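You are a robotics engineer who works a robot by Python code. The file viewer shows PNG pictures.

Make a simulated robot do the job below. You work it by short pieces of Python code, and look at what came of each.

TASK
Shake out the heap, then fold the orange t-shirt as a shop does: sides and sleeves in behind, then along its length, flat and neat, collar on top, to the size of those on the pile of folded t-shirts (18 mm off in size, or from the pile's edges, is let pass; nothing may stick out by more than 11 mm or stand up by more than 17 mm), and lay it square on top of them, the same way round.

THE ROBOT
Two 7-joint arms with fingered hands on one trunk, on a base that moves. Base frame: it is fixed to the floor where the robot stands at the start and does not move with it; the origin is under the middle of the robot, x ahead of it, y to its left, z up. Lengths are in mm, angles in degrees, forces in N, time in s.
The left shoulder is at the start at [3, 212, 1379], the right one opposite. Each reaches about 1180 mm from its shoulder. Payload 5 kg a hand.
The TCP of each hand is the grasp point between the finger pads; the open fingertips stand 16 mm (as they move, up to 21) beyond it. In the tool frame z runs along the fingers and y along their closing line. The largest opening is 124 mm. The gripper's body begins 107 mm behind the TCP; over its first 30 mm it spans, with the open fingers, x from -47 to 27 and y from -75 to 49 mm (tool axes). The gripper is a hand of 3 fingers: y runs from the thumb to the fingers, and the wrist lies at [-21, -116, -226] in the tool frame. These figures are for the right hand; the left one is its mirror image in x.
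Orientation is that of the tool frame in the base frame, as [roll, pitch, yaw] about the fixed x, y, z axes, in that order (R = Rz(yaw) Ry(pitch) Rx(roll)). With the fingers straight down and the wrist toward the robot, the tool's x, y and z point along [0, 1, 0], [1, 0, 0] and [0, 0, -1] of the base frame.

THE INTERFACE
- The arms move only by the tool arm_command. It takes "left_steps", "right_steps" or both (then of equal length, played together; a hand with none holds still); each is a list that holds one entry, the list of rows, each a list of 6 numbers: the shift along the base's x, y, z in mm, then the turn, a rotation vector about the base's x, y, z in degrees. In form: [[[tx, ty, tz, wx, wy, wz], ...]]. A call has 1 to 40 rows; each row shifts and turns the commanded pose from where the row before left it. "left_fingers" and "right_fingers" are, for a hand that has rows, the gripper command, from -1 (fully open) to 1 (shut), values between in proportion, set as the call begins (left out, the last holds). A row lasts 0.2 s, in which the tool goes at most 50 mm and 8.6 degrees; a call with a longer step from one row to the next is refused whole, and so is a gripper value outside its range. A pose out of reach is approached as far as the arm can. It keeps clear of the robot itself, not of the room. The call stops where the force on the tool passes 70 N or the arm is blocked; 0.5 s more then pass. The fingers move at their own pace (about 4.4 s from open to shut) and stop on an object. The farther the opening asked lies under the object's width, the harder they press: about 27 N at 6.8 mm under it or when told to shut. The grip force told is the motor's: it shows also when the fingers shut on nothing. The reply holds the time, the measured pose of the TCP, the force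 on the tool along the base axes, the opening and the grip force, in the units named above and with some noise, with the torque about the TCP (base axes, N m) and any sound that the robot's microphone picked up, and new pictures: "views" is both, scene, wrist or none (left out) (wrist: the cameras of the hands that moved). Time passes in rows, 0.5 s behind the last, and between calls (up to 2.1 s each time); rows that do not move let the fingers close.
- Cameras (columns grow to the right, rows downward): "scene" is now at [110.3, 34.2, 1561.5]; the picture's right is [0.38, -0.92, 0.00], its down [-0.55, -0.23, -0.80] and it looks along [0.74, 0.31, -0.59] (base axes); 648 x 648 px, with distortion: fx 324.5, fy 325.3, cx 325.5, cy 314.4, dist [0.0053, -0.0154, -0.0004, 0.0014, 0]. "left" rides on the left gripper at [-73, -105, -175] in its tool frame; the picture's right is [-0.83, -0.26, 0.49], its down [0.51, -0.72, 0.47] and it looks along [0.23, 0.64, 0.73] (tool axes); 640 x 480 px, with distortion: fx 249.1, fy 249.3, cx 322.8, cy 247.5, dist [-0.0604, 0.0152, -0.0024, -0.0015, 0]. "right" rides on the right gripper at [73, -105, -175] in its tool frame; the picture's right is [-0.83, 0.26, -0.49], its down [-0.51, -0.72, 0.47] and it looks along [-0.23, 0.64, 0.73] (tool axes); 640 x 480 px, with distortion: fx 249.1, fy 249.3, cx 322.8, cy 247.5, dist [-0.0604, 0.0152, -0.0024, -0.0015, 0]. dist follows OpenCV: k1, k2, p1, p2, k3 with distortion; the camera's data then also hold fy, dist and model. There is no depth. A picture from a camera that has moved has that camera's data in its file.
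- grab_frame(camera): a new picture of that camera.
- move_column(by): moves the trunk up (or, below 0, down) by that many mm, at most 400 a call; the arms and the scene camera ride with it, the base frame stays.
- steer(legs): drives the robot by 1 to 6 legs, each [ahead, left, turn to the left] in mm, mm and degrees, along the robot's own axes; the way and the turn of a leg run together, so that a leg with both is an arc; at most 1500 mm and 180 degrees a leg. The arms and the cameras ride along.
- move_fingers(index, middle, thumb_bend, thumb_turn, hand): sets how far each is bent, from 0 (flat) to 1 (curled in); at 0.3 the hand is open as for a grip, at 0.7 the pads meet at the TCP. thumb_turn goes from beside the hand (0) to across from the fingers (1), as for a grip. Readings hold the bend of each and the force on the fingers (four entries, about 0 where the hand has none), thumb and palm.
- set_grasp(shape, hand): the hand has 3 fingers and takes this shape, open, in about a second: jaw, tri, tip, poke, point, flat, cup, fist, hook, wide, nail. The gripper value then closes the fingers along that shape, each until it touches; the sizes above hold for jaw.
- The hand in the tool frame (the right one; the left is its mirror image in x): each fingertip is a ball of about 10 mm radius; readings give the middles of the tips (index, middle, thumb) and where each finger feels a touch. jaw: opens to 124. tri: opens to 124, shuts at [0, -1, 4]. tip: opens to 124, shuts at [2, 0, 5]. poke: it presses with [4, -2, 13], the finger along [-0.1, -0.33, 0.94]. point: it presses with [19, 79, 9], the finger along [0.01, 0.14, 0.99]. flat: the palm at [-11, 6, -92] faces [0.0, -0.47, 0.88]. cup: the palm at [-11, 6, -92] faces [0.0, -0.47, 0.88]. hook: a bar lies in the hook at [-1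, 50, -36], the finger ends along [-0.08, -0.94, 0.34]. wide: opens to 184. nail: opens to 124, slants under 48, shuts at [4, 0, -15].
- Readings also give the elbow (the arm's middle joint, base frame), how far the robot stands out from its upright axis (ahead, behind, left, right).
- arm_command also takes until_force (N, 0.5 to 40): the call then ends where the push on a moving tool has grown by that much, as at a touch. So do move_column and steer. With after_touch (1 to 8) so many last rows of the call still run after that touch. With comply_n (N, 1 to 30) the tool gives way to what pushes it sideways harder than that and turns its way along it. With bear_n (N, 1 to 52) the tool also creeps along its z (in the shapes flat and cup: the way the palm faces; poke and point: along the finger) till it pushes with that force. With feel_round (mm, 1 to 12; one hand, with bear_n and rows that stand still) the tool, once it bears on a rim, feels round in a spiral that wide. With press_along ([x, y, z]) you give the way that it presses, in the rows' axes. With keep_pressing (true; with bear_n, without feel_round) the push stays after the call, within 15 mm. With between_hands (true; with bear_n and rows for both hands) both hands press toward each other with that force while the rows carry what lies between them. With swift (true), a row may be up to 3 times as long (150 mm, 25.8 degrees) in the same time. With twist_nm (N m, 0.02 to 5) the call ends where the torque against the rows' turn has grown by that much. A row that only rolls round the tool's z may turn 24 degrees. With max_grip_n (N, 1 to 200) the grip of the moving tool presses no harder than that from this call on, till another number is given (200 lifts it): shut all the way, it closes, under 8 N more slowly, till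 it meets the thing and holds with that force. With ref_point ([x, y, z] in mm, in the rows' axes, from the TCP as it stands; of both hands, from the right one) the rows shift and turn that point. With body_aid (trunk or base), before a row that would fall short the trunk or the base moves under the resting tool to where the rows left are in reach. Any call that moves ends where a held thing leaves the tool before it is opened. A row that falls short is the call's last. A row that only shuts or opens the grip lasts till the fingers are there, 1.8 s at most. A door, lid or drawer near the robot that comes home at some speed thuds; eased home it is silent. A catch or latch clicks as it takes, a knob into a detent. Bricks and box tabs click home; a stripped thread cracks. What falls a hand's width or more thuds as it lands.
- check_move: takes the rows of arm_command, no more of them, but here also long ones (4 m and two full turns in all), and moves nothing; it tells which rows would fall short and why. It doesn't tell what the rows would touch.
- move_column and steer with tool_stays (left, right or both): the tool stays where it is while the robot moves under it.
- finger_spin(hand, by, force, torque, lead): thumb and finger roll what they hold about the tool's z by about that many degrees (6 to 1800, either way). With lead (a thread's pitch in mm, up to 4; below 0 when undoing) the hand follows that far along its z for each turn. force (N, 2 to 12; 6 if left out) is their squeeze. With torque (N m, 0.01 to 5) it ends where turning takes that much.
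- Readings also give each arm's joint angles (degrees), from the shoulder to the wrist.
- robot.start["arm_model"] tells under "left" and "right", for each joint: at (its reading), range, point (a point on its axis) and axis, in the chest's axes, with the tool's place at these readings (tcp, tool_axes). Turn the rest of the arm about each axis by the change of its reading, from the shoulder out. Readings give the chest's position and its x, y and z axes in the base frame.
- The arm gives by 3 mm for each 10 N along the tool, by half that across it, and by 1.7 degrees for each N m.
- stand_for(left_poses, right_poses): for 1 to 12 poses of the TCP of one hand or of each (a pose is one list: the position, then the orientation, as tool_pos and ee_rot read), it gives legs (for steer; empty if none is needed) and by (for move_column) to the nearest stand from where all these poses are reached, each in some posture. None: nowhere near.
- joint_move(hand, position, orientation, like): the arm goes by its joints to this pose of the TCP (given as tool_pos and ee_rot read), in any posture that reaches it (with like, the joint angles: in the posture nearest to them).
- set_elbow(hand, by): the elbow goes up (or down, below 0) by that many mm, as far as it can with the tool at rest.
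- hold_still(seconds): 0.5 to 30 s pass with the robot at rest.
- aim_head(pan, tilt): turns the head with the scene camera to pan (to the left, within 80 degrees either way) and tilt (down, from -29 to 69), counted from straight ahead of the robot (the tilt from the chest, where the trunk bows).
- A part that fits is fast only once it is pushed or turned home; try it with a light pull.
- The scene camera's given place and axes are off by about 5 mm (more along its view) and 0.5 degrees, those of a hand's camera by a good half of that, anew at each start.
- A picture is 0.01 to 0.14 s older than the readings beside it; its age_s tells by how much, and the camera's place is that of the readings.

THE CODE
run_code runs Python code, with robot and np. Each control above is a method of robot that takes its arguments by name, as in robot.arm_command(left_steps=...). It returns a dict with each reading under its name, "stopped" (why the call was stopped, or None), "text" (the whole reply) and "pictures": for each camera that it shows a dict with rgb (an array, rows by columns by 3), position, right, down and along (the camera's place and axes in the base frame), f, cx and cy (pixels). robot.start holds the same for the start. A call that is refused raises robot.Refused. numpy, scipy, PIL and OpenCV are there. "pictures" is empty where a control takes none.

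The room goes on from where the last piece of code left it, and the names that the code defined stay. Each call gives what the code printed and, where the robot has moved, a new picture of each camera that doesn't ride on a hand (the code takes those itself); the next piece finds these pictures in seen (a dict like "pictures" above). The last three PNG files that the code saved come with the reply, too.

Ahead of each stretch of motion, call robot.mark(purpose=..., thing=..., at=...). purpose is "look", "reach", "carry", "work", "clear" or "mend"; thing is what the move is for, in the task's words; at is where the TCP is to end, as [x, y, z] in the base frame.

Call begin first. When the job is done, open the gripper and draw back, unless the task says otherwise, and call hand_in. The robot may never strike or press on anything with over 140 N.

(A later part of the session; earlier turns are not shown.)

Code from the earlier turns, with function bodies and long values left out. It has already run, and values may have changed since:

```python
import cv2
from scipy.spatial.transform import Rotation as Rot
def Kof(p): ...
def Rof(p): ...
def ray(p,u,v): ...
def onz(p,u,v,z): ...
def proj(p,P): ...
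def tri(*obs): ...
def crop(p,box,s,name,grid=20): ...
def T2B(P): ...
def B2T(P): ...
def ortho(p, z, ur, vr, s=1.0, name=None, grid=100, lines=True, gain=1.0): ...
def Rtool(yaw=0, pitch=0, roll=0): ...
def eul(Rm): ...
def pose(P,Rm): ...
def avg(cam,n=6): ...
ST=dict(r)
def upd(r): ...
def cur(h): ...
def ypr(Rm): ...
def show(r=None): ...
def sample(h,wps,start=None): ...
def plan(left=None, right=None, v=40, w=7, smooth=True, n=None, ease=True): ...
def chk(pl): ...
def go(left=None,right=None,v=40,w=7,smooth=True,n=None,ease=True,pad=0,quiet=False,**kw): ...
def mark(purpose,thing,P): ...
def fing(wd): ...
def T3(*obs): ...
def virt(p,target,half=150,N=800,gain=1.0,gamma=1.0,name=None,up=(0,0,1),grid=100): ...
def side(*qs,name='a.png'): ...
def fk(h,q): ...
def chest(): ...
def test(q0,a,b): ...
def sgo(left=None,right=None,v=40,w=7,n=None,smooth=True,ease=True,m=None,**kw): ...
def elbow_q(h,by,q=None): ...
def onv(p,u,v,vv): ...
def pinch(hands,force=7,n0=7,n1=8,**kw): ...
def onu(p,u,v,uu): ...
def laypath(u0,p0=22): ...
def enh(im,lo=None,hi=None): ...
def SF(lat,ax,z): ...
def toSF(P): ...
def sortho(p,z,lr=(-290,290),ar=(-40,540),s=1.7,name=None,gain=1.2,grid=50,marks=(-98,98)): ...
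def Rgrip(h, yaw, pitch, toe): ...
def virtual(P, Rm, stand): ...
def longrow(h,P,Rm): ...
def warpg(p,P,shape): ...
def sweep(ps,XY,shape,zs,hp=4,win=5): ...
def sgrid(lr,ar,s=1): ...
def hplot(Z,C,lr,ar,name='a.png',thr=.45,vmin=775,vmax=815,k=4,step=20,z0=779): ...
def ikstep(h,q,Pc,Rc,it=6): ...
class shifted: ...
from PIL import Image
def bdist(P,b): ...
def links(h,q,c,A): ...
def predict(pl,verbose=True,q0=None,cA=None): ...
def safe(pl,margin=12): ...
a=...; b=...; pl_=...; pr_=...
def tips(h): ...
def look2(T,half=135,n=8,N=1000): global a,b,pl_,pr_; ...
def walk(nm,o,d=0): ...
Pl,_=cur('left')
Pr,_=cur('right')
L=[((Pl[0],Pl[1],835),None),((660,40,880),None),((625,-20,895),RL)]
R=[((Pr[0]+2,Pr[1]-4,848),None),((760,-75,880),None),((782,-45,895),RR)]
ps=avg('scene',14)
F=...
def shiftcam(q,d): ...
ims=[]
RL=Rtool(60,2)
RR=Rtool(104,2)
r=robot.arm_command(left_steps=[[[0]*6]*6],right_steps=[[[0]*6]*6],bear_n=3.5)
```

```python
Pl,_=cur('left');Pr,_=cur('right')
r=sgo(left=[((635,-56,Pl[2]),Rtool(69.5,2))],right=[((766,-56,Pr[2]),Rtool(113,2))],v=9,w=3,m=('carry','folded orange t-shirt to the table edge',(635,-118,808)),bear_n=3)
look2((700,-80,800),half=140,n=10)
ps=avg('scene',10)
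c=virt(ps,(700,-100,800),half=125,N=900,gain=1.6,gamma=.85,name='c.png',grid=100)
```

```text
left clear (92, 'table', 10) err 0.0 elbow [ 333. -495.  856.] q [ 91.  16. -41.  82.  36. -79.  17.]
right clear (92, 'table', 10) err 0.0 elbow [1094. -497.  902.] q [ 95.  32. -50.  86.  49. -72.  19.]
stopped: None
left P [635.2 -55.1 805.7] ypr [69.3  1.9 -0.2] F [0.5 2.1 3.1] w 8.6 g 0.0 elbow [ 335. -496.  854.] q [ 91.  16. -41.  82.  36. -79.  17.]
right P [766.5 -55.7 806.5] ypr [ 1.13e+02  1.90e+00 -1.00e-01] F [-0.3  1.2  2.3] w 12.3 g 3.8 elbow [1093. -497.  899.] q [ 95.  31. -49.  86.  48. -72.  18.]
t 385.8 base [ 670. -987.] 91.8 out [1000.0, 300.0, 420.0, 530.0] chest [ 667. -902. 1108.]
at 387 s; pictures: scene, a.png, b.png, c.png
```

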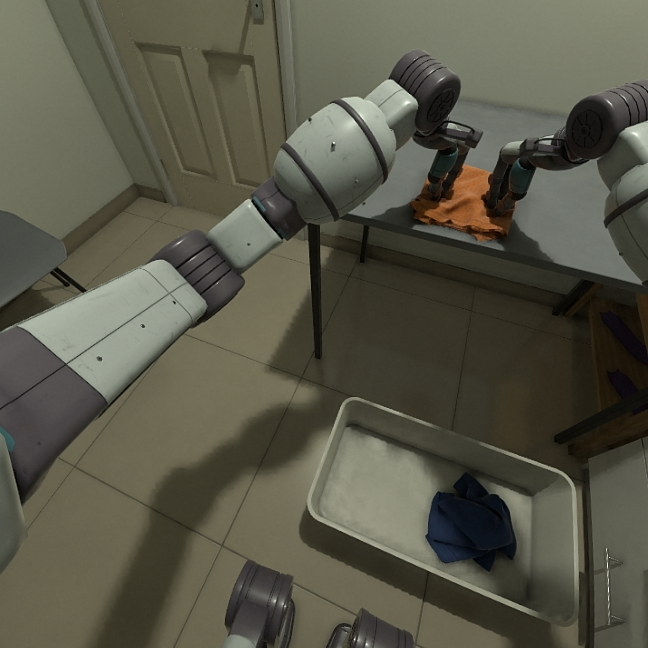

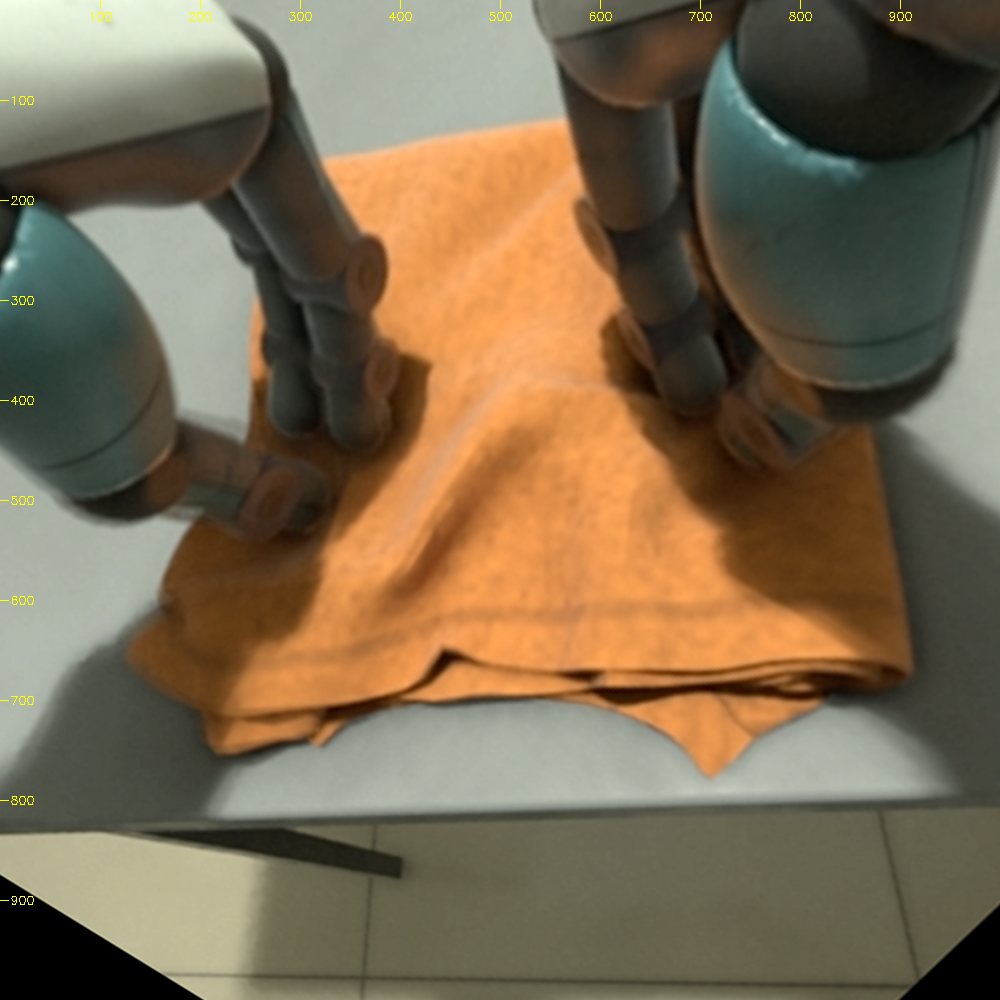

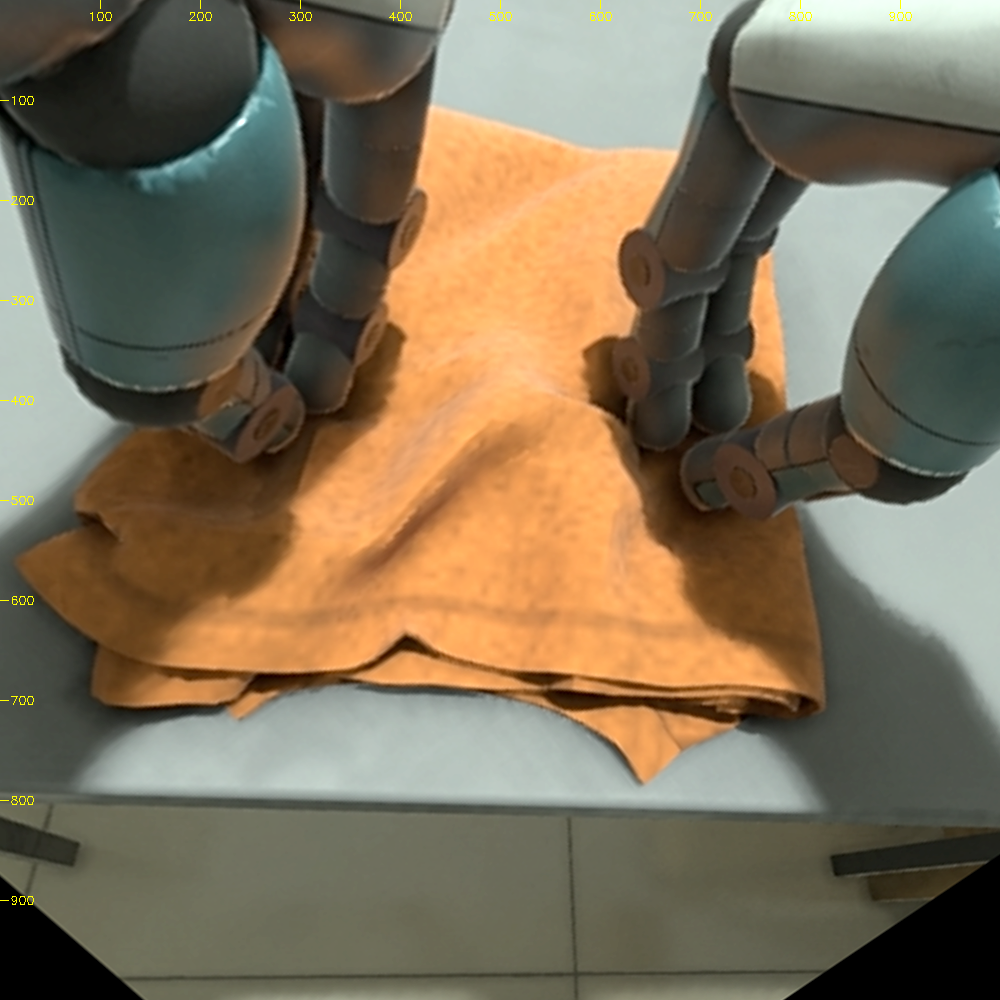

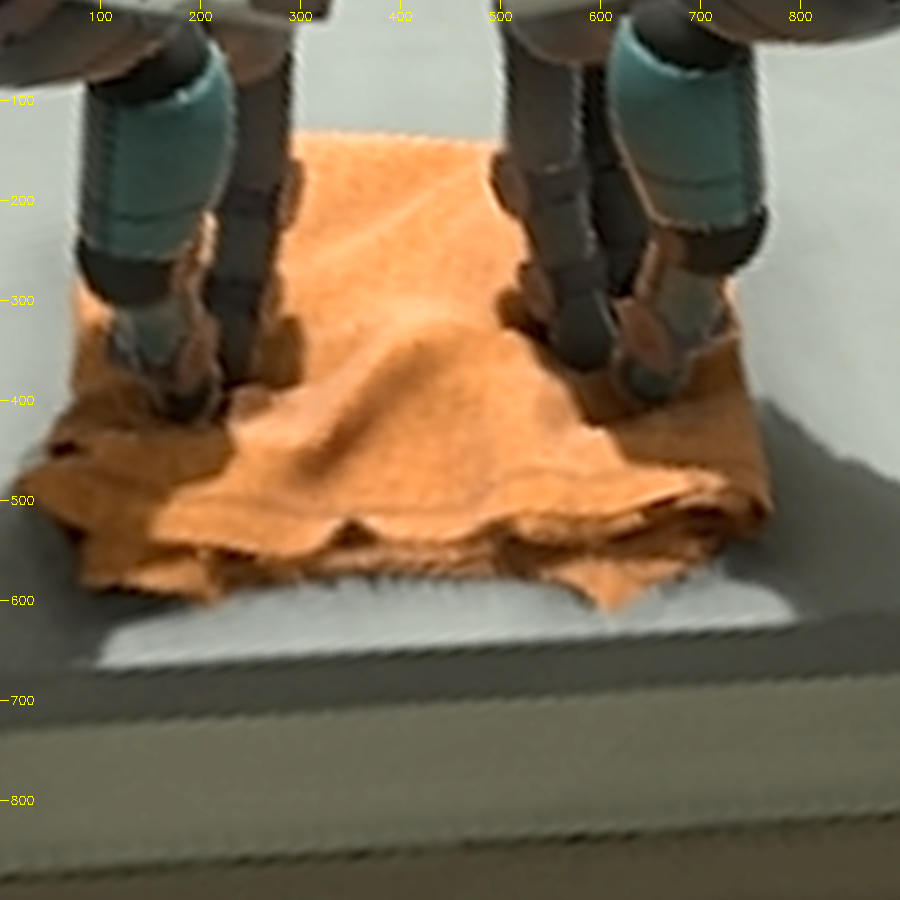

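```python
Pl,_=cur('left');Pr,_=cur('right')
r=sgo(left=[((636,-134,Pl[2]),Rtool(73,2))],right=[((767,-123,Pr[2]),Rtool(116,2))],n=4,ease=False,m=('carry','folded orange t-shirt to the table edge',(636,-134,806)))
look2((700,-160,790),half=140,n=10)
ps=avg('scene',10)
c=virt(ps,(700,-160,790),half=130,N=900,gain=1.6,gamma=.85,name='c.png',grid=100)
```

```text
left clear (91, 'table', 10) err 0.0 elbow [ 306. -527.  822.] q [ 86.  20. -41.  98.  32. -86.  27.]
right clear (92, 'table', 10) err 0.0 elbow [1130. -528.  887.] q [ 91.  36. -48.  98.  49. -74.  21.]
stopped: None
left P [ 635.9 -134.2  805.4] ypr [72.9  1.9  0.4] F [0.2 1.1 2.9] w 6.5 g 0.6 elbow [ 308. -527.  820.] q [ 86.  19. -41.  98.  31. -87.  26.]
right P [ 766.5 -122.4  806.6] ypr [115.9   1.8   0.2] F [-0.   0.9  3.1] w 5.1 g 0.5 elbow [1128. -528.  885.] q [ 91.  36. -48.  98.  49. -75.  21.]
t 388.5 base [ 670. -987.] 91.8 out [920.0, 300.0, 440.0, 570.0] chest [ 667. -902. 1108.]
at 389 s; pictures: scene, a.png, b.png, c.png
```

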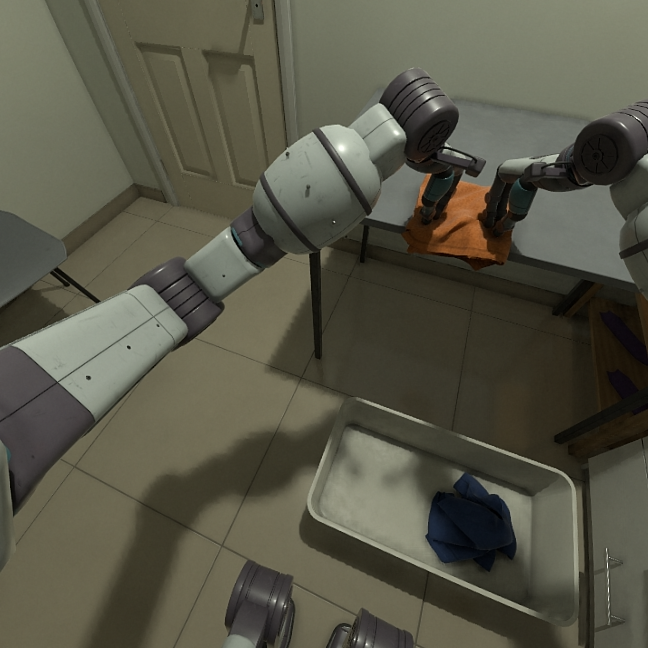

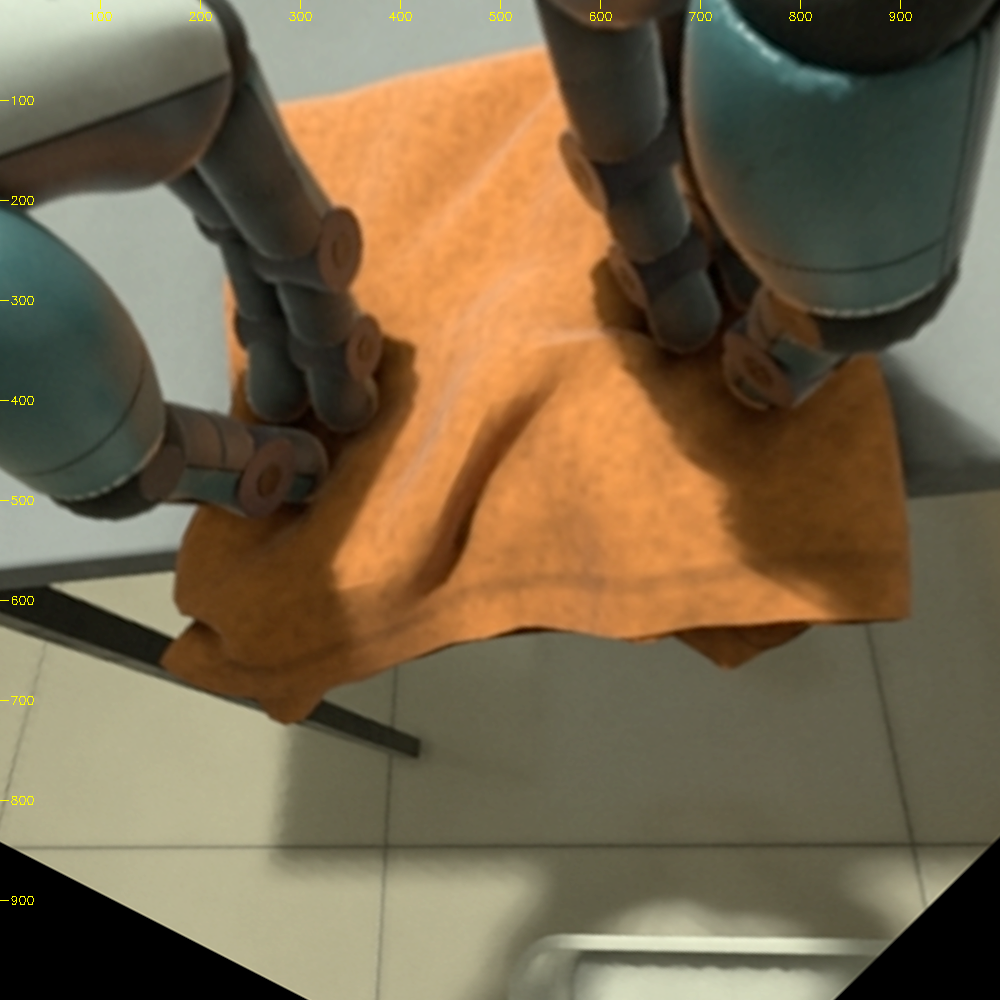

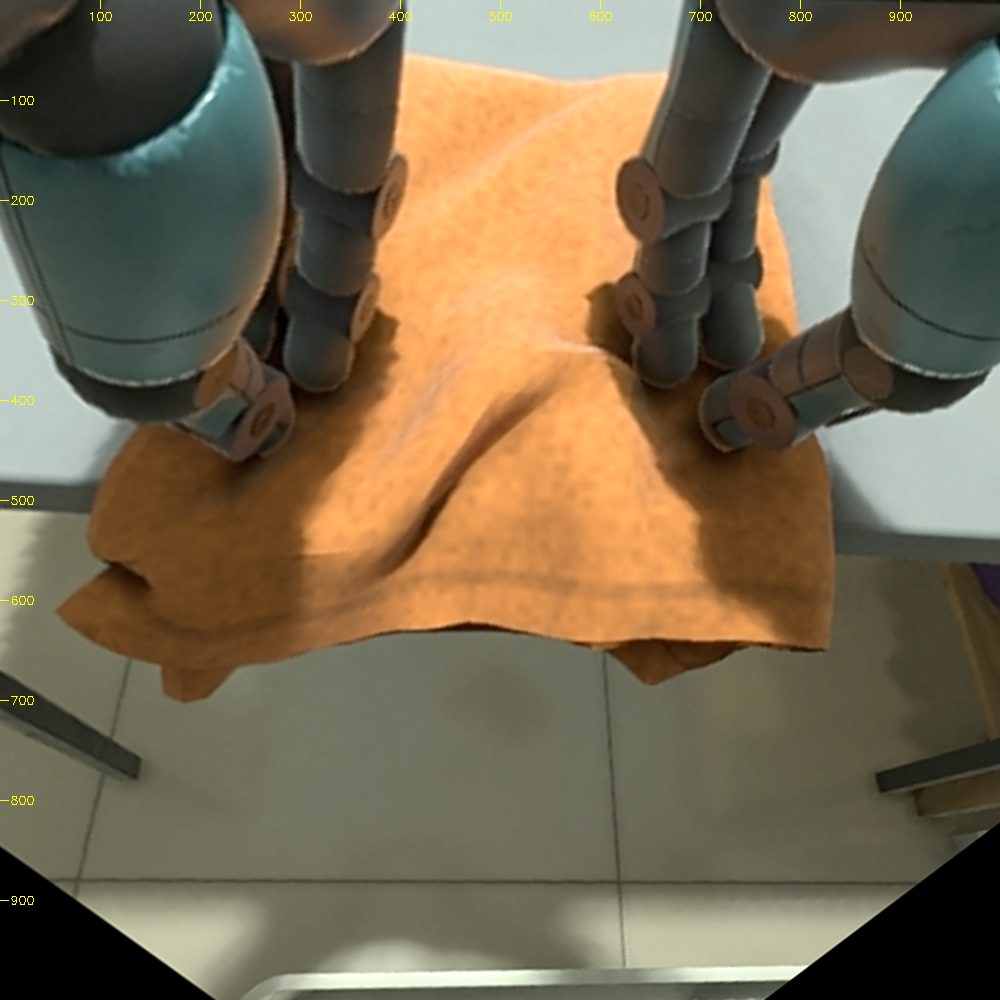

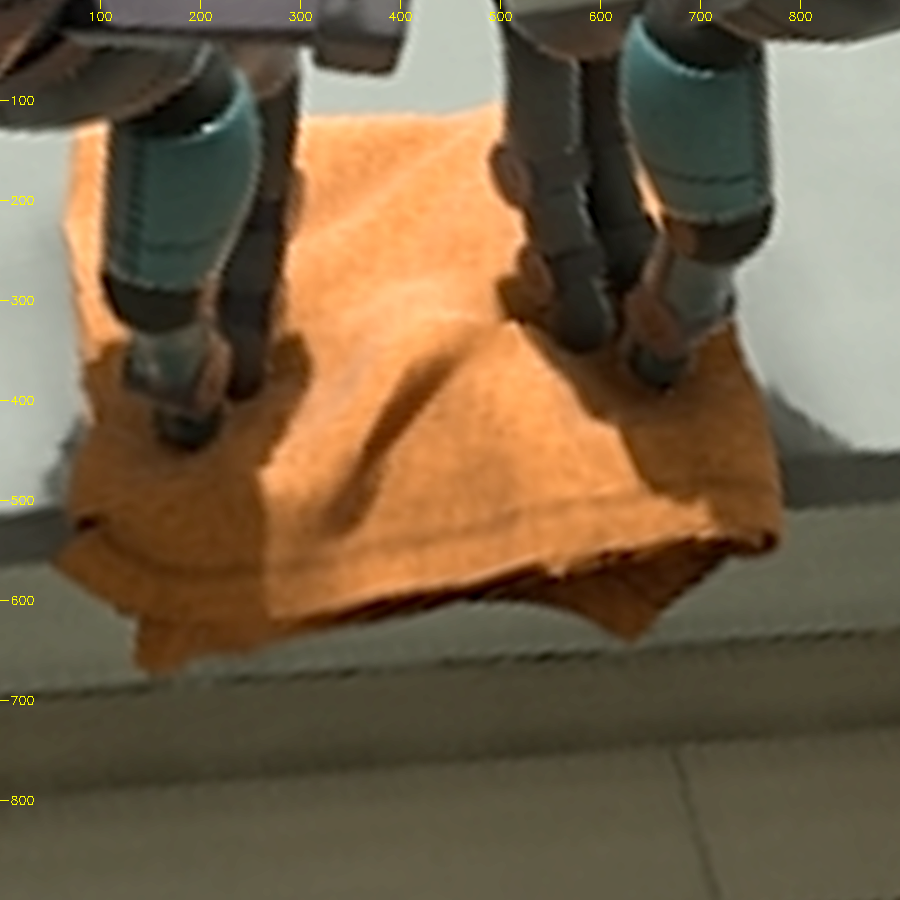

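```python
a2=shiftcam(a,(-2.8,0,0));b2=shiftcam(b,(2.8,0,0))
for nm,pa,pb in [('tipR',(732,668),(652,685)),('hemR',(909,619),(830,650)),('outer',(160,663),(56,611)),('inner',(292,723),(187,701)),('kink',(185,615),(103,562)),('shR',(812,624),(745,645))]:
    print(nm,T3((a2,*pa),(b2,*pb)))
print('edge',[B2T(onz(q,x,y,779)).round() for q,x,y in ((a2,50,583),(a2,970,493),(b2,40,511),(b2,950,561))])
ims=[]
for p_ in (pl_,pr_):
    ortho(p_,798,(560,850),(-240,60),s=2.8,name='t.png',grid=20,gain=1.35);ims.append(np.rot90(np.array(Image.open('t.png'))[...,:3],-1))
Image.fromarray(np.hstack(ims)).save('a.png')
import os; os.remove('t.png')
```

```text
tipR (array([ 754.8, -201.2,  752.2]), [0.9, 0.9])
hemR (array([ 794.2, -199.7,  787. ]), [1.2, 1.2])
outer (array([ 595.5, -198.8,  789.8]), [0.8, 0.8])
inner (array([ 620.6, -211.2,  755.4]), [0.8, 0.8])
kink (array([ 604.9, -187.1,  794.8]), [0.4, 0.4])
shR (array([ 774.2, -196.7,  778.3]), [1.5, 1.5])
edge [array([ 538., -166.,  779.]), array([ 817., -168.,  779.]), array([ 579., -166.,  779.]), array([ 845., -165.,  779.])]
at 389 s; pictures: a.png
```

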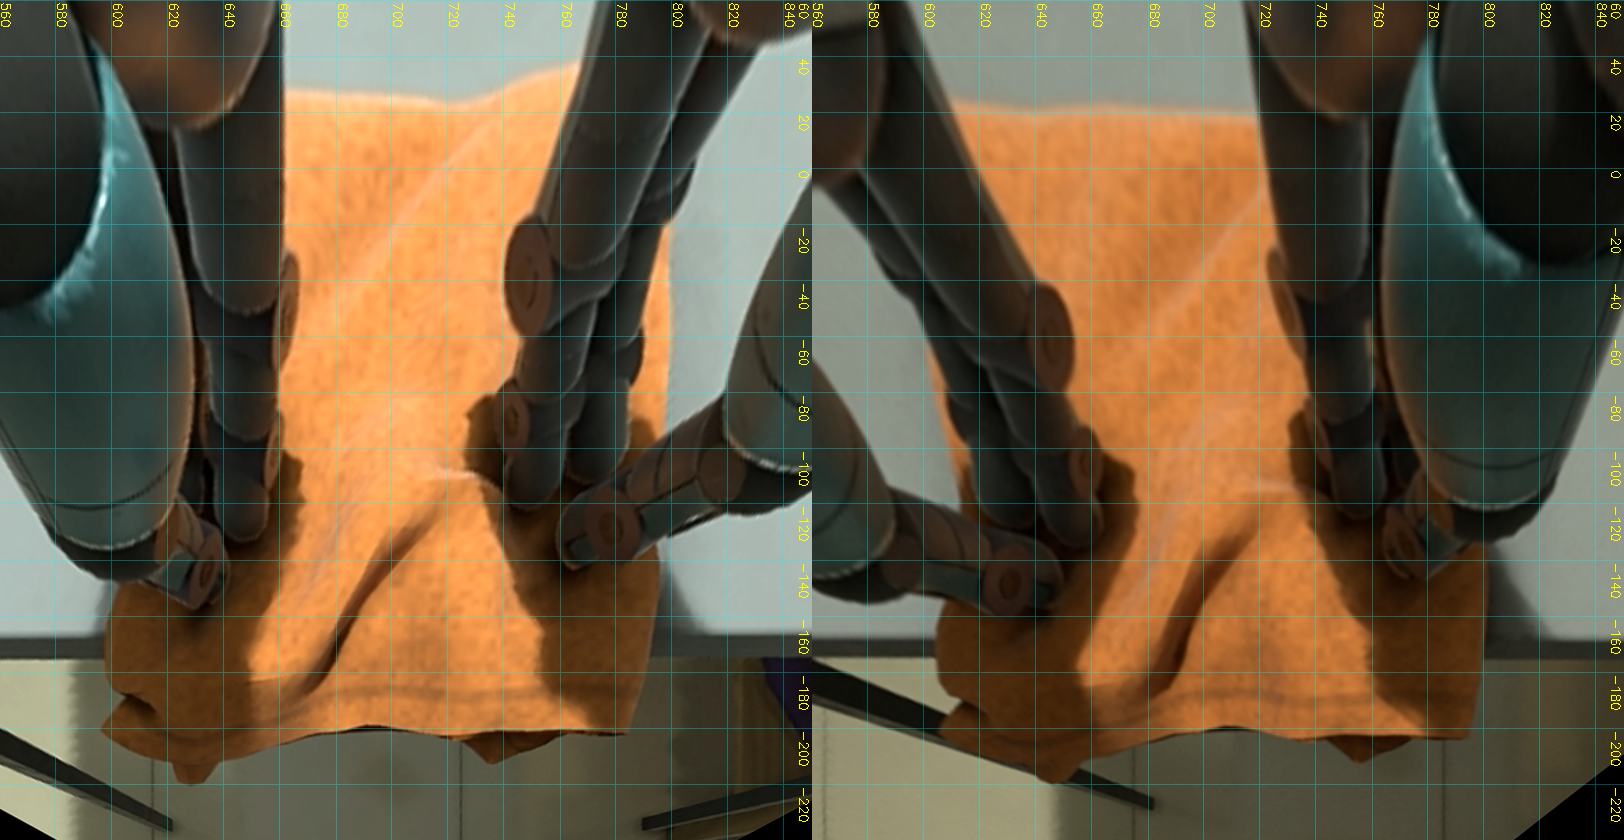

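```python
Pl,Rl=cur('left');Pr,Rr=cur('right')
def pre(pf=78,toe=15):
    L=[((Pl[0],Pl[1]-2,840),None),((632,-205,868),Rgrip('left',80,30,6)),((624,-262,835),Rgrip('left',88,60,12)),((622,-248,785),Rgrip('left',90,pf,toe))]
    R=[((Pr[0],Pr[1]-2,840),None),((768,-200,868),Rgrip('right',104,30,6)),((772,-262,835),Rgrip('right',94,60,12)),((772,-248,785),Rgrip('right',90,pf,toe))]
    return L,R
L,R=pre();pl=plan(L,R,v=30,w=7);print(len(pl['left_steps'][0]))
def trace(pl,h,q0=None,cA=None,every=2):
    c_,A=cA or chest();q=np.array(q0 if q0 is not None else ST[h+'_joint angles'],float);p,Rm,_,_=fk(h,q);p=A@p+c_;Rm=A@Rm
    for i,row in enumerate(pl[h+'_steps'][0]):
        p=p+row[:3];Rm=Rot.from_rotvec(np.radians(row[3:])).as_matrix()@Rm
        q,e,pts=ikstep(h,q,A.T@(p-c_),A.T@Rm,3);W=B2T(pts@A.T+c_)
        if i%every==0 or i==len(pl[h+'_steps'][0])-1: print(h[0],i,q.round(),'el',W[3].round(),'wr',W[5].round(),round(e,1))
    return q
ql=trace(pl,'left');qr=trace(pl,'right');predict(pl);chk(pl)
```

```text
14
l 0 [ 86.  19. -41.  98.  32. -88.  26.] el [ 309. -523.  826.] wr [ 581. -247. 1041.] 0.0
l 2 [ 85.  21. -39. 105.  29. -86.  30.] el [ 295. -535.  818.] wr [ 572. -283. 1056.] 0.0
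l 4 [ 77.  24. -37. 117.  19. -78.  36.] el [ 268. -584.  779.] wr [ 558. -362. 1029.] 0.0
l 6 [ 67.  27. -37. 125.   5. -68.  42.] el [ 252. -647.  737.] wr [ 550. -429.  981.] 0.0
l 8 [ 54.  27. -36. 130. -14. -53.  49.] el [ 250. -731.  693.] wr [ 547. -484.  911.] 0.0
l 10 [ 41.  22. -30. 127. -38. -33.  58.] el [ 293. -821.  650.] wr [ 547. -505.  828.] 0.0
l 12 [ 29.  -2. -11. 116. -66.   5.  68.] el [ 481. -910.  617.] wr [ 544. -488.  737.] 0.0
l 13 [ 28. -10.  -5. 113. -65.  16.  63.] el [ 546. -914.  625.] wr [ 543. -480.  716.] 0.0
r 0 [ 92.  36. -47.  98.  50. -76.  21.] el [1128. -524.  891.] wr [ 840. -224. 1042.] 0.0
r 2 [ 89.  39. -45. 105.  46. -73.  27.] el [1148. -542.  886.] wr [ 849. -262. 1056.] 0.0
r 4 [ 80.  44. -41. 118.  33. -66.  39.] el [1182. -596.  856.] wr [ 860. -346. 1030.] 0.0
r 6 [ 68.  46. -37. 127.  15. -58.  50.] el [1199. -657.  816.] wr [ 863. -419.  982.] 0.0
r 8 [ 53.  44. -32. 132. -10. -47.  59.] el [1190. -736.  760.] wr [ 862. -479.  911.] 0.0
r 10 [ 38.  33. -24. 129. -37. -31.  68.] el [1126. -825.  689.] wr [ 856. -502.  829.] 0.0
r 12 [ 27.   3.  -4. 119. -67.   6.  75.] el [ 900. -912.  618.] wr [ 852. -488.  737.] 0.0
r 13 [ 28.  -6.   3. 116. -66.  17.  69.] el [ 829. -912.  620.] wr [ 851. -480.  716.] 0.0
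left clear (104, 'table', 10) err 0.0 elbow [ 546. -914.  625.] q [ 28. -10.  -5. 113. -65.  16.  63.]
right clear (38, 'chest', 2) err 0.0 elbow [ 829. -912.  620.] q [ 28.  -6.   3. 116. -66.  17.  69.]
every row is in reach
left fingertips at the last pose, as now bent (base frame): [[674.0, -48.0, 795.0], [650.0, -48.0, 794.0], [668.0, -55.0, 772.0]]
right fingertips at the last pose, as now bent (base frame): [[801.0, -9.0, 796.0], [821.0, 2.0, 793.0], [810.0, -12.0, 771.0]]
at 389 s; pictures: scene
```

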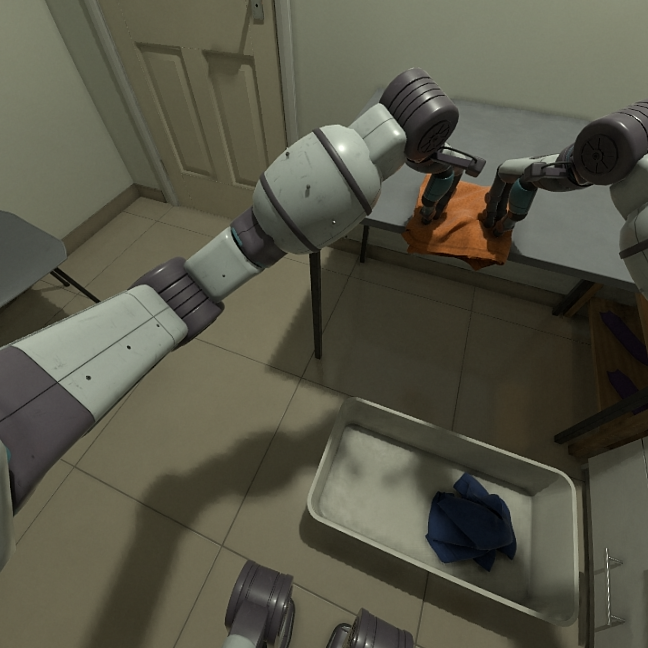

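```python
L=[((Pl[0],Pl[1]-2,838),None),((632,-185,860),Rgrip('left',80,30,6)),((624,-234,835),Rgrip('left',88,58,12)),((622,-245,785),Rgrip('left',90,80,15))]
R=[((Pr[0],Pr[1]-2,838),None),((768,-180,860),Rgrip('right',102,30,5)),((772,-234,835),Rgrip('right',93,58,11)),((772,-245,785),Rgrip('right',90,80,15))]
r=sgo(left=L,right=R,v=24,w=5.5,m=('reach','collar end of the folded orange t-shirt',(622,-245,785)),left_fingers=fing(92),right_fingers=fing(92))
print(tips('left'),tips('right'))
def look3(T,half=135,n=10,N=1000,g=1.6):
    global pr_,pl_,a,b
    pr_=avg('right',n); pl_=avg('left',n)
    a=virt(pr_,T,half=half,N=N,gain=g,gamma=.75,name='a.png',grid=100)
    b=virt(pl_,T,half=half,N=N,gain=g,gamma=.75,name='b.png',grid=100)
look3((697,-190,775),half=140)
ps=avg('scene',10)
c=virt(ps,(700,-160,790),half=140,N=900,gain=1.6,gamma=.85,name='c.png',grid=100)
```

```text
left clear (101, 'table', 10) err 0.0 elbow [ 549. -910.  626.] q [ 29. -11.  -4. 112. -59.  18.  55.]
right clear (51, 'chest', 2) err 0.0 elbow [ 794. -906.  624.] q [ 28. -11.   6. 114. -66.  23.  67.]
stopped: None
left P [ 622.1 -244.8  783.8] ypr [ 91.9  80.2 -17.2] F [1.5 0.2 0.7] w 91.4 g 0.0 elbow [ 261. -813.  664.] q [  43.   26.  -38.  112. -102.  -32.  122.]
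right P [ 772.5 -244.8  784.4] ypr [90.8 80.  14. ] F [-0.2 -0.7  0.5] w 92.7 g 0.1 elbow [1103. -837.  673.] q [  36.   30.  -27.  114. -106.  -29.  128.]
t 394.2 base [ 670. -987.] 91.8 out [770.0, 300.0, 500.0, 530.0] chest [ 667. -901. 1106.]
[[ 630.9 -232.8  837.7]
 [ 607.6 -226.7  837.2]
 [ 624.1 -250.   727.3]] [[ 762.1 -232.2  839.2]
 [ 786.5 -226.3  837.9]
 [ 772.6 -252.   728. ]]
at 394 s; pictures: scene, a.png, b.png, c.png
```

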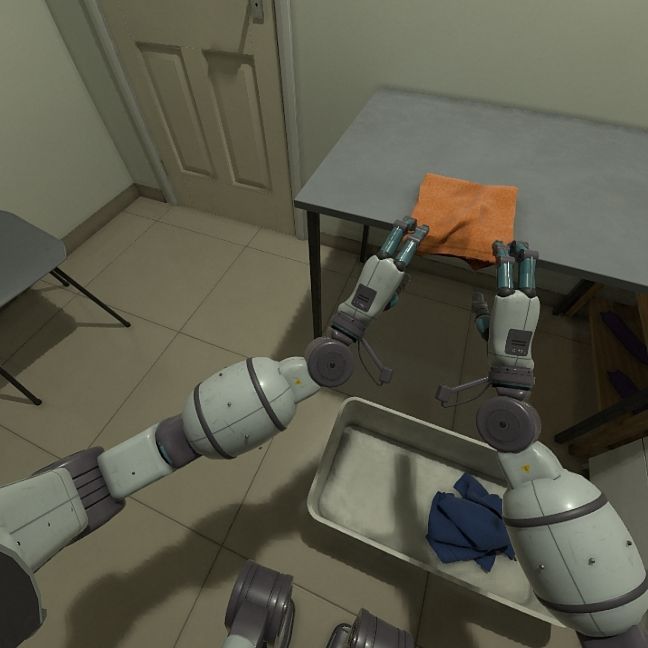

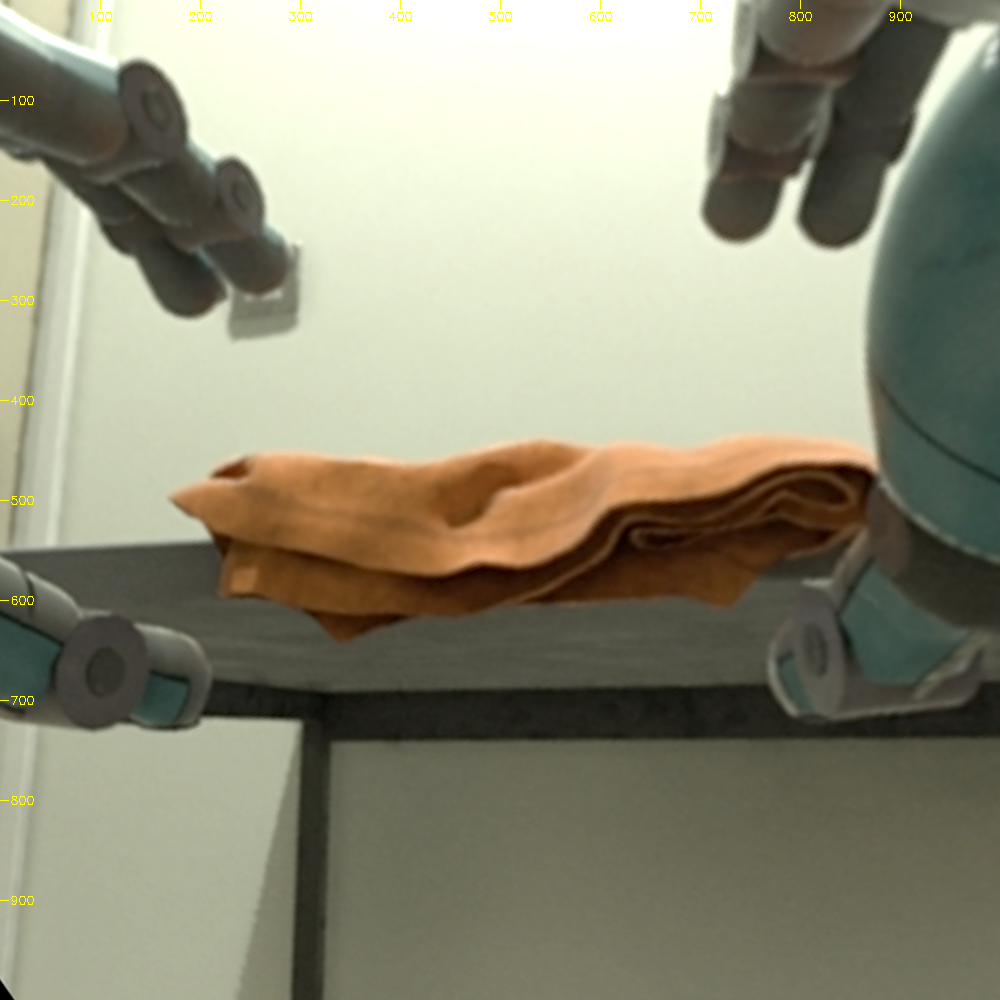

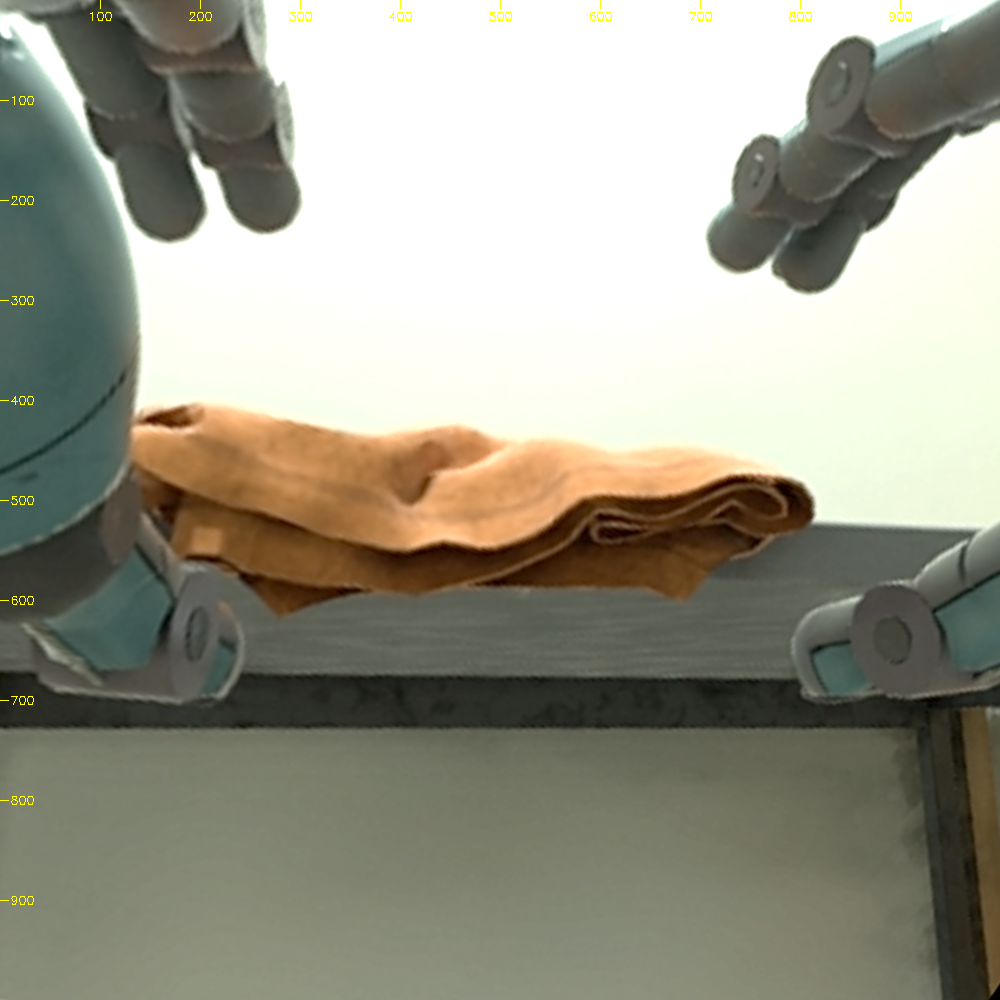

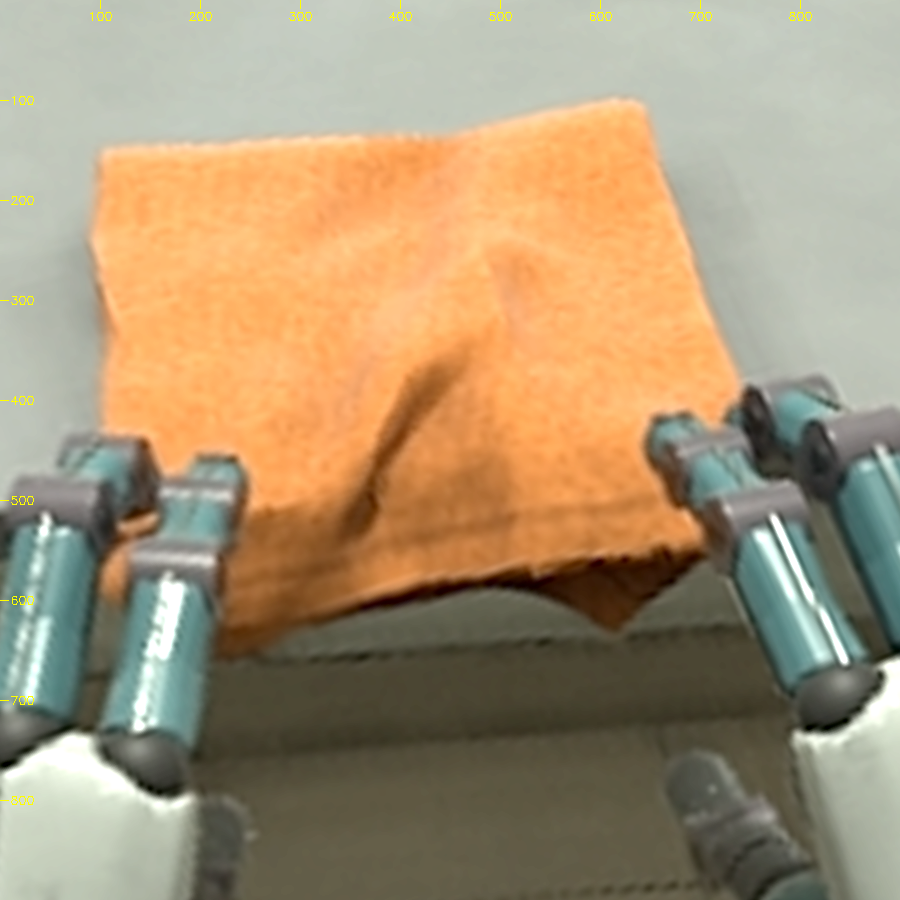

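```python
for nm,pa,pb in [('tipL',(345,640),(282,614)),('tipR',(728,607),(683,601)),('innerL',(220,593),(168,553)),('kink',(248,458),(200,405)),('seamR',(632,535),(590,525)),('shoulderR',(765,570),(718,560)),('hemR',(868,500),(812,510))]:
    print(nm,T3((a,*pa),(b,*pb)))
# stereo check on the robot's own fingertips
print('R idx',T3((a,740,208),(b,738,240)),'L idx',T3((a,258,258),(b,263,198)))
print('edge top',[B2T(onv(q,x,y,-160)).round() for q,x,y in ((a,20,553),(a,200,544),(b,850,524),(b,980,528))])
print('edge low',[B2T(onv(q,x,y,-160)).round() for q,x,y in ((a,150,607),(a,790,582),(b,730,590),(b,860,593))])
print(B2T(np.array(a['position'])).round(),B2T(np.array(b['position'])).round())
ortho(ps,800,(560,850),(-240,60),s=2.8,name='c.png',grid=20,gain=1.35)
```

```text
tipL (array([ 637.8, -149. ,  743.6]), [2.9, 2.9])
tipR (array([ 758.4, -168.1,  748.6]), [2.3, 2.3])
innerL (array([ 607.9, -178.3,  755.8]), [3.1, 3.1])
kink (array([ 613.2, -176.6,  798.8]), [3.2, 3.2])
seamR (array([ 731.7, -160.1,  772.5]), [2.9, 2.9])
shoulderR (array([ 768.8, -172.5,  759.5]), [3.7, 3.7])
hemR (array([ 796.1, -181.7,  775.3]), [2.8, 2.8])
R idx (array([ 765.9, -204.8,  851.8]), [2.0, 2.0]) L idx (array([ 629.4, -211. ,  846.9]), [1.8, 1.8])
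edge top [array([ 455., -306.,  771.]), array([ 518., -326.,  772.]), array([ 739., -393.,  779.]), array([ 786., -408.,  780.])]
edge low [array([ 503., -321.,  751.]), array([ 696., -380.,  754.]), array([ 697., -380.,  756.]), array([ 740., -394.,  756.])]
[ 746. -448.  712.] [ 648. -448.  712.]
at 394 s; pictures: c.png
```

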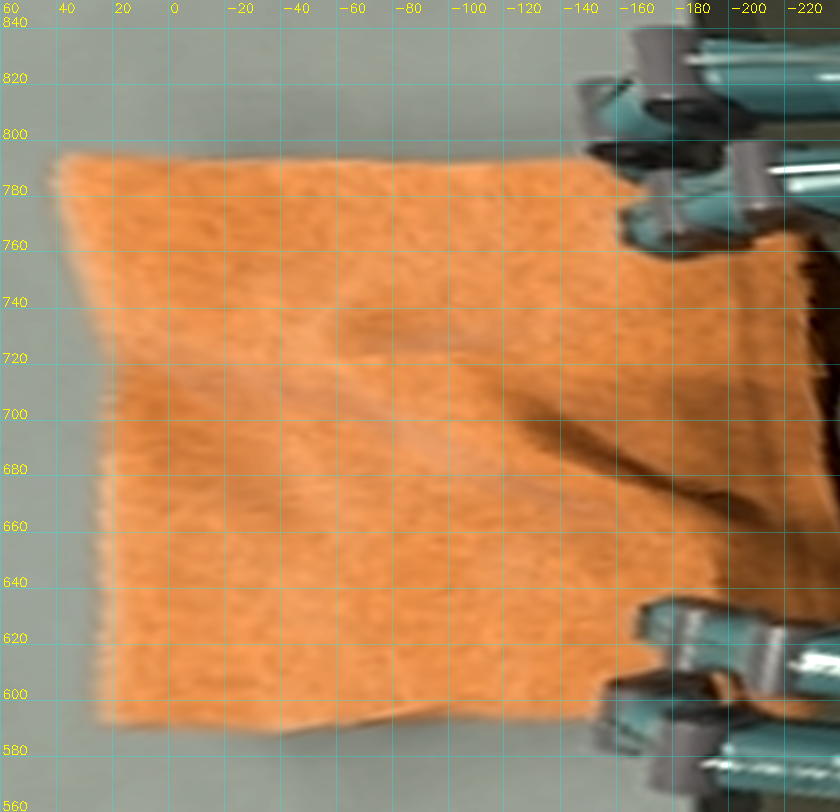

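```python
def onV(q,x,y,v):
    o,d=ray(q,x,y);o=B2T(o);d=B2T(d);return o+d*(v-o[1])/d[1]
TL,TR=tips('left'),tips('right')
def pj(q,P): return proj(q,T2B(np.array(P,float))[None])[0]
print('a own',[pj(a,t).round() for t in TR],'other',[pj(a,t).round() for t in TL])
print('b own',[pj(b,t).round() for t in TL],'other',[pj(b,t).round() for t in TR])
print('a top',[onV(a,x,y,-160).round() for x,y in ((20,553),(200,544))],'low',[onV(a,x,y,-160).round() for x,y in ((150,607),(790,582))])
print('b top',[onV(b,x,y,-160).round() for x,y in ((850,524),(980,528))],'low',[onV(b,x,y,-160).round() for x,y in ((730,590),(860,593))])
ia=a['im'].copy();ib=b['im'].copy()
for im,q in ((ia,a),(ib,b)):
    for t in np.vstack([TL,TR]):
        x,y=pj(q,t);D=np.linalg.norm(T2B(t)-q['position']);cv2.circle(im,(int(x),int(y)),int(10*q['f']/D),(0,255,0),1)
    for z in (779,754):
        p0=pj(q,(540,-160,z));p1=pj(q,(860,-160,z));cv2.line(im,tuple(int(k) for k in p0),tuple(int(k) for k in p1),(0,200,255),1)
Image.fromarray(ia).save('a.png');Image.fromarray(ib).save('b.png')
```

```text
a own [array([732., 190.]), array([835., 197.]), array([824., 647.])] other [array([225., 244.]), array([156., 264.]), array([128., 661.])]
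b own [array([263., 194.]), array([165., 199.]), array([191., 652.])] other [array([770., 240.]), array([843., 262.]), array([887., 658.])]
a top [array([ 524., -160.,  771.]), array([ 591., -160.,  772.])] low [array([ 575., -160.,  751.]), array([ 777., -160.,  754.])]
b top [array([ 822., -160.,  779.]), array([ 871., -160.,  780.])] low [array([ 778., -160.,  756.]), array([ 823., -160.,  756.])]
at 394 s; pictures: a.png, b.png
```

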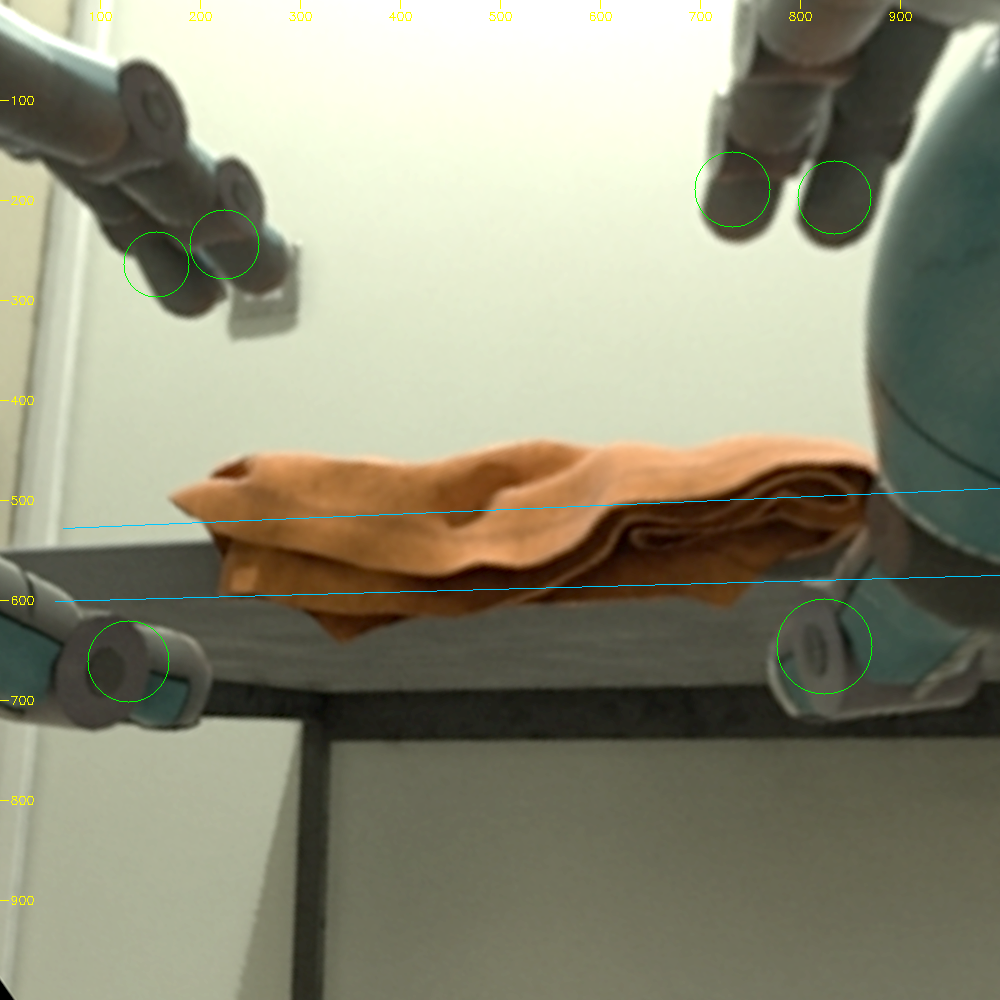

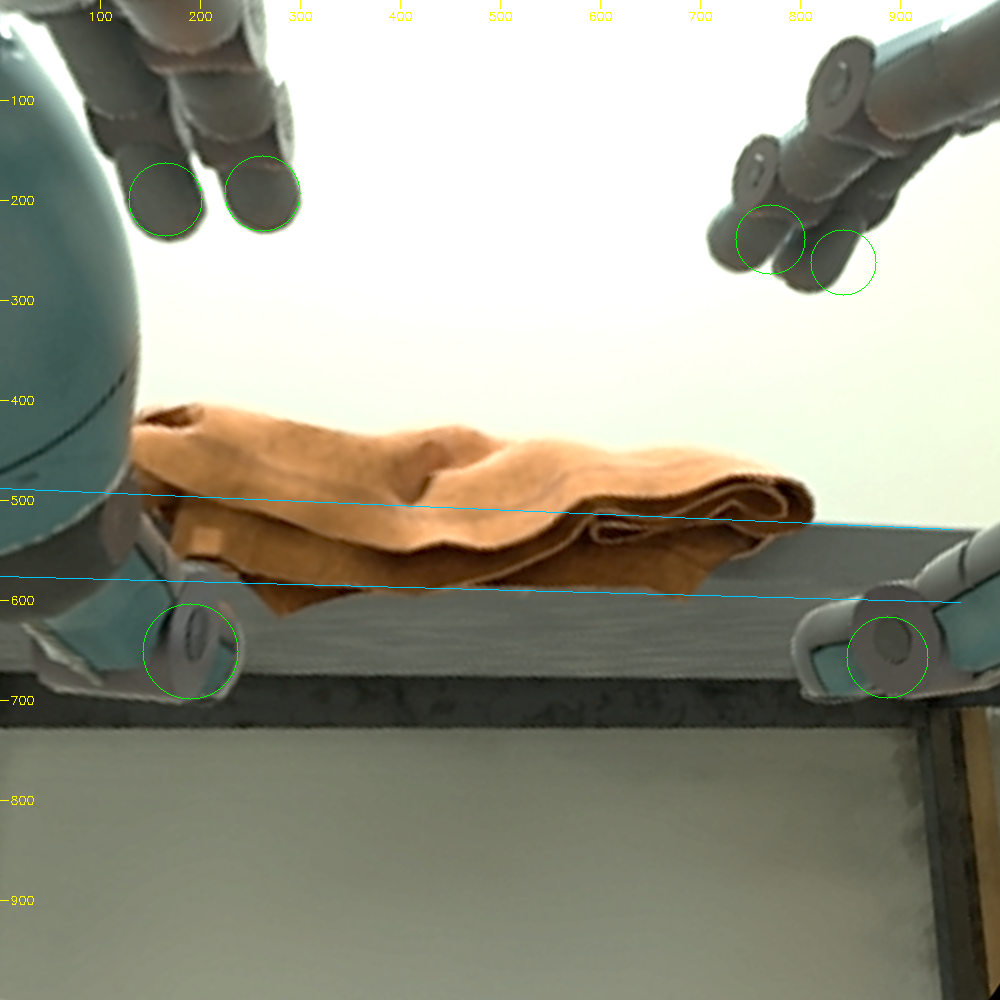

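```python
a2=shiftcam(a,(-4.7,0,4.5));b2=shiftcam(b,(4.7,0,0))
for nm,pa,pb in [('tipL',(345,640),(282,614)),('tipR',(728,607),(683,601)),('innerL',(220,593),(168,553)),('shL',(290,612),(238,574)),('kink',(248,458),(200,405)),('seamR',(632,535),(590,525)),('shoulderR',(765,570),(718,560)),('hemR',(868,500),(812,510)),('R idx',(738,205),(738,240)),('L idx',(258,260),(264,198))]:
    print(nm,T3((a2,*pa),(b2,*pb)))
print(TL,TR)
```

```text
tipL (array([ 643.3, -176.5,  743. ]), [0.4, 0.4])
tipR (array([ 752.7, -194.6,  747.4]), [0.1, 0.1])
innerL (array([ 616.1, -202.7,  754.2]), [0.6, 0.6])
shL (array([ 632.3, -192.3,  750.4]), [1.2, 1.2])
kink (array([ 620.7, -200.5,  793.4]), [0.8, 0.8])
seamR (array([ 728.5, -187.2,  769.1]), [0.4, 0.4])
shoulderR (array([ 762.1, -198.4,  757.4]), [1.1, 1.1])
hemR (array([ 786.6, -207.4,  771.5]), [0.3, 0.3])
R idx (array([ 758.6, -230.3,  839.9]), [0.6, 0.6])
L idx (array([ 635.9, -232.8,  836.6]), [0.0, 0.0])
[[ 630.9 -232.8  837.7]
 [ 607.6 -226.7  837.2]
 [ 624.1 -250.   727.3]] [[ 762.1 -232.2  839.2]
 [ 786.5 -226.3  837.9]
 [ 772.6 -252.   728. ]]
at 394 s; pictures: none, as the robot has not moved
```

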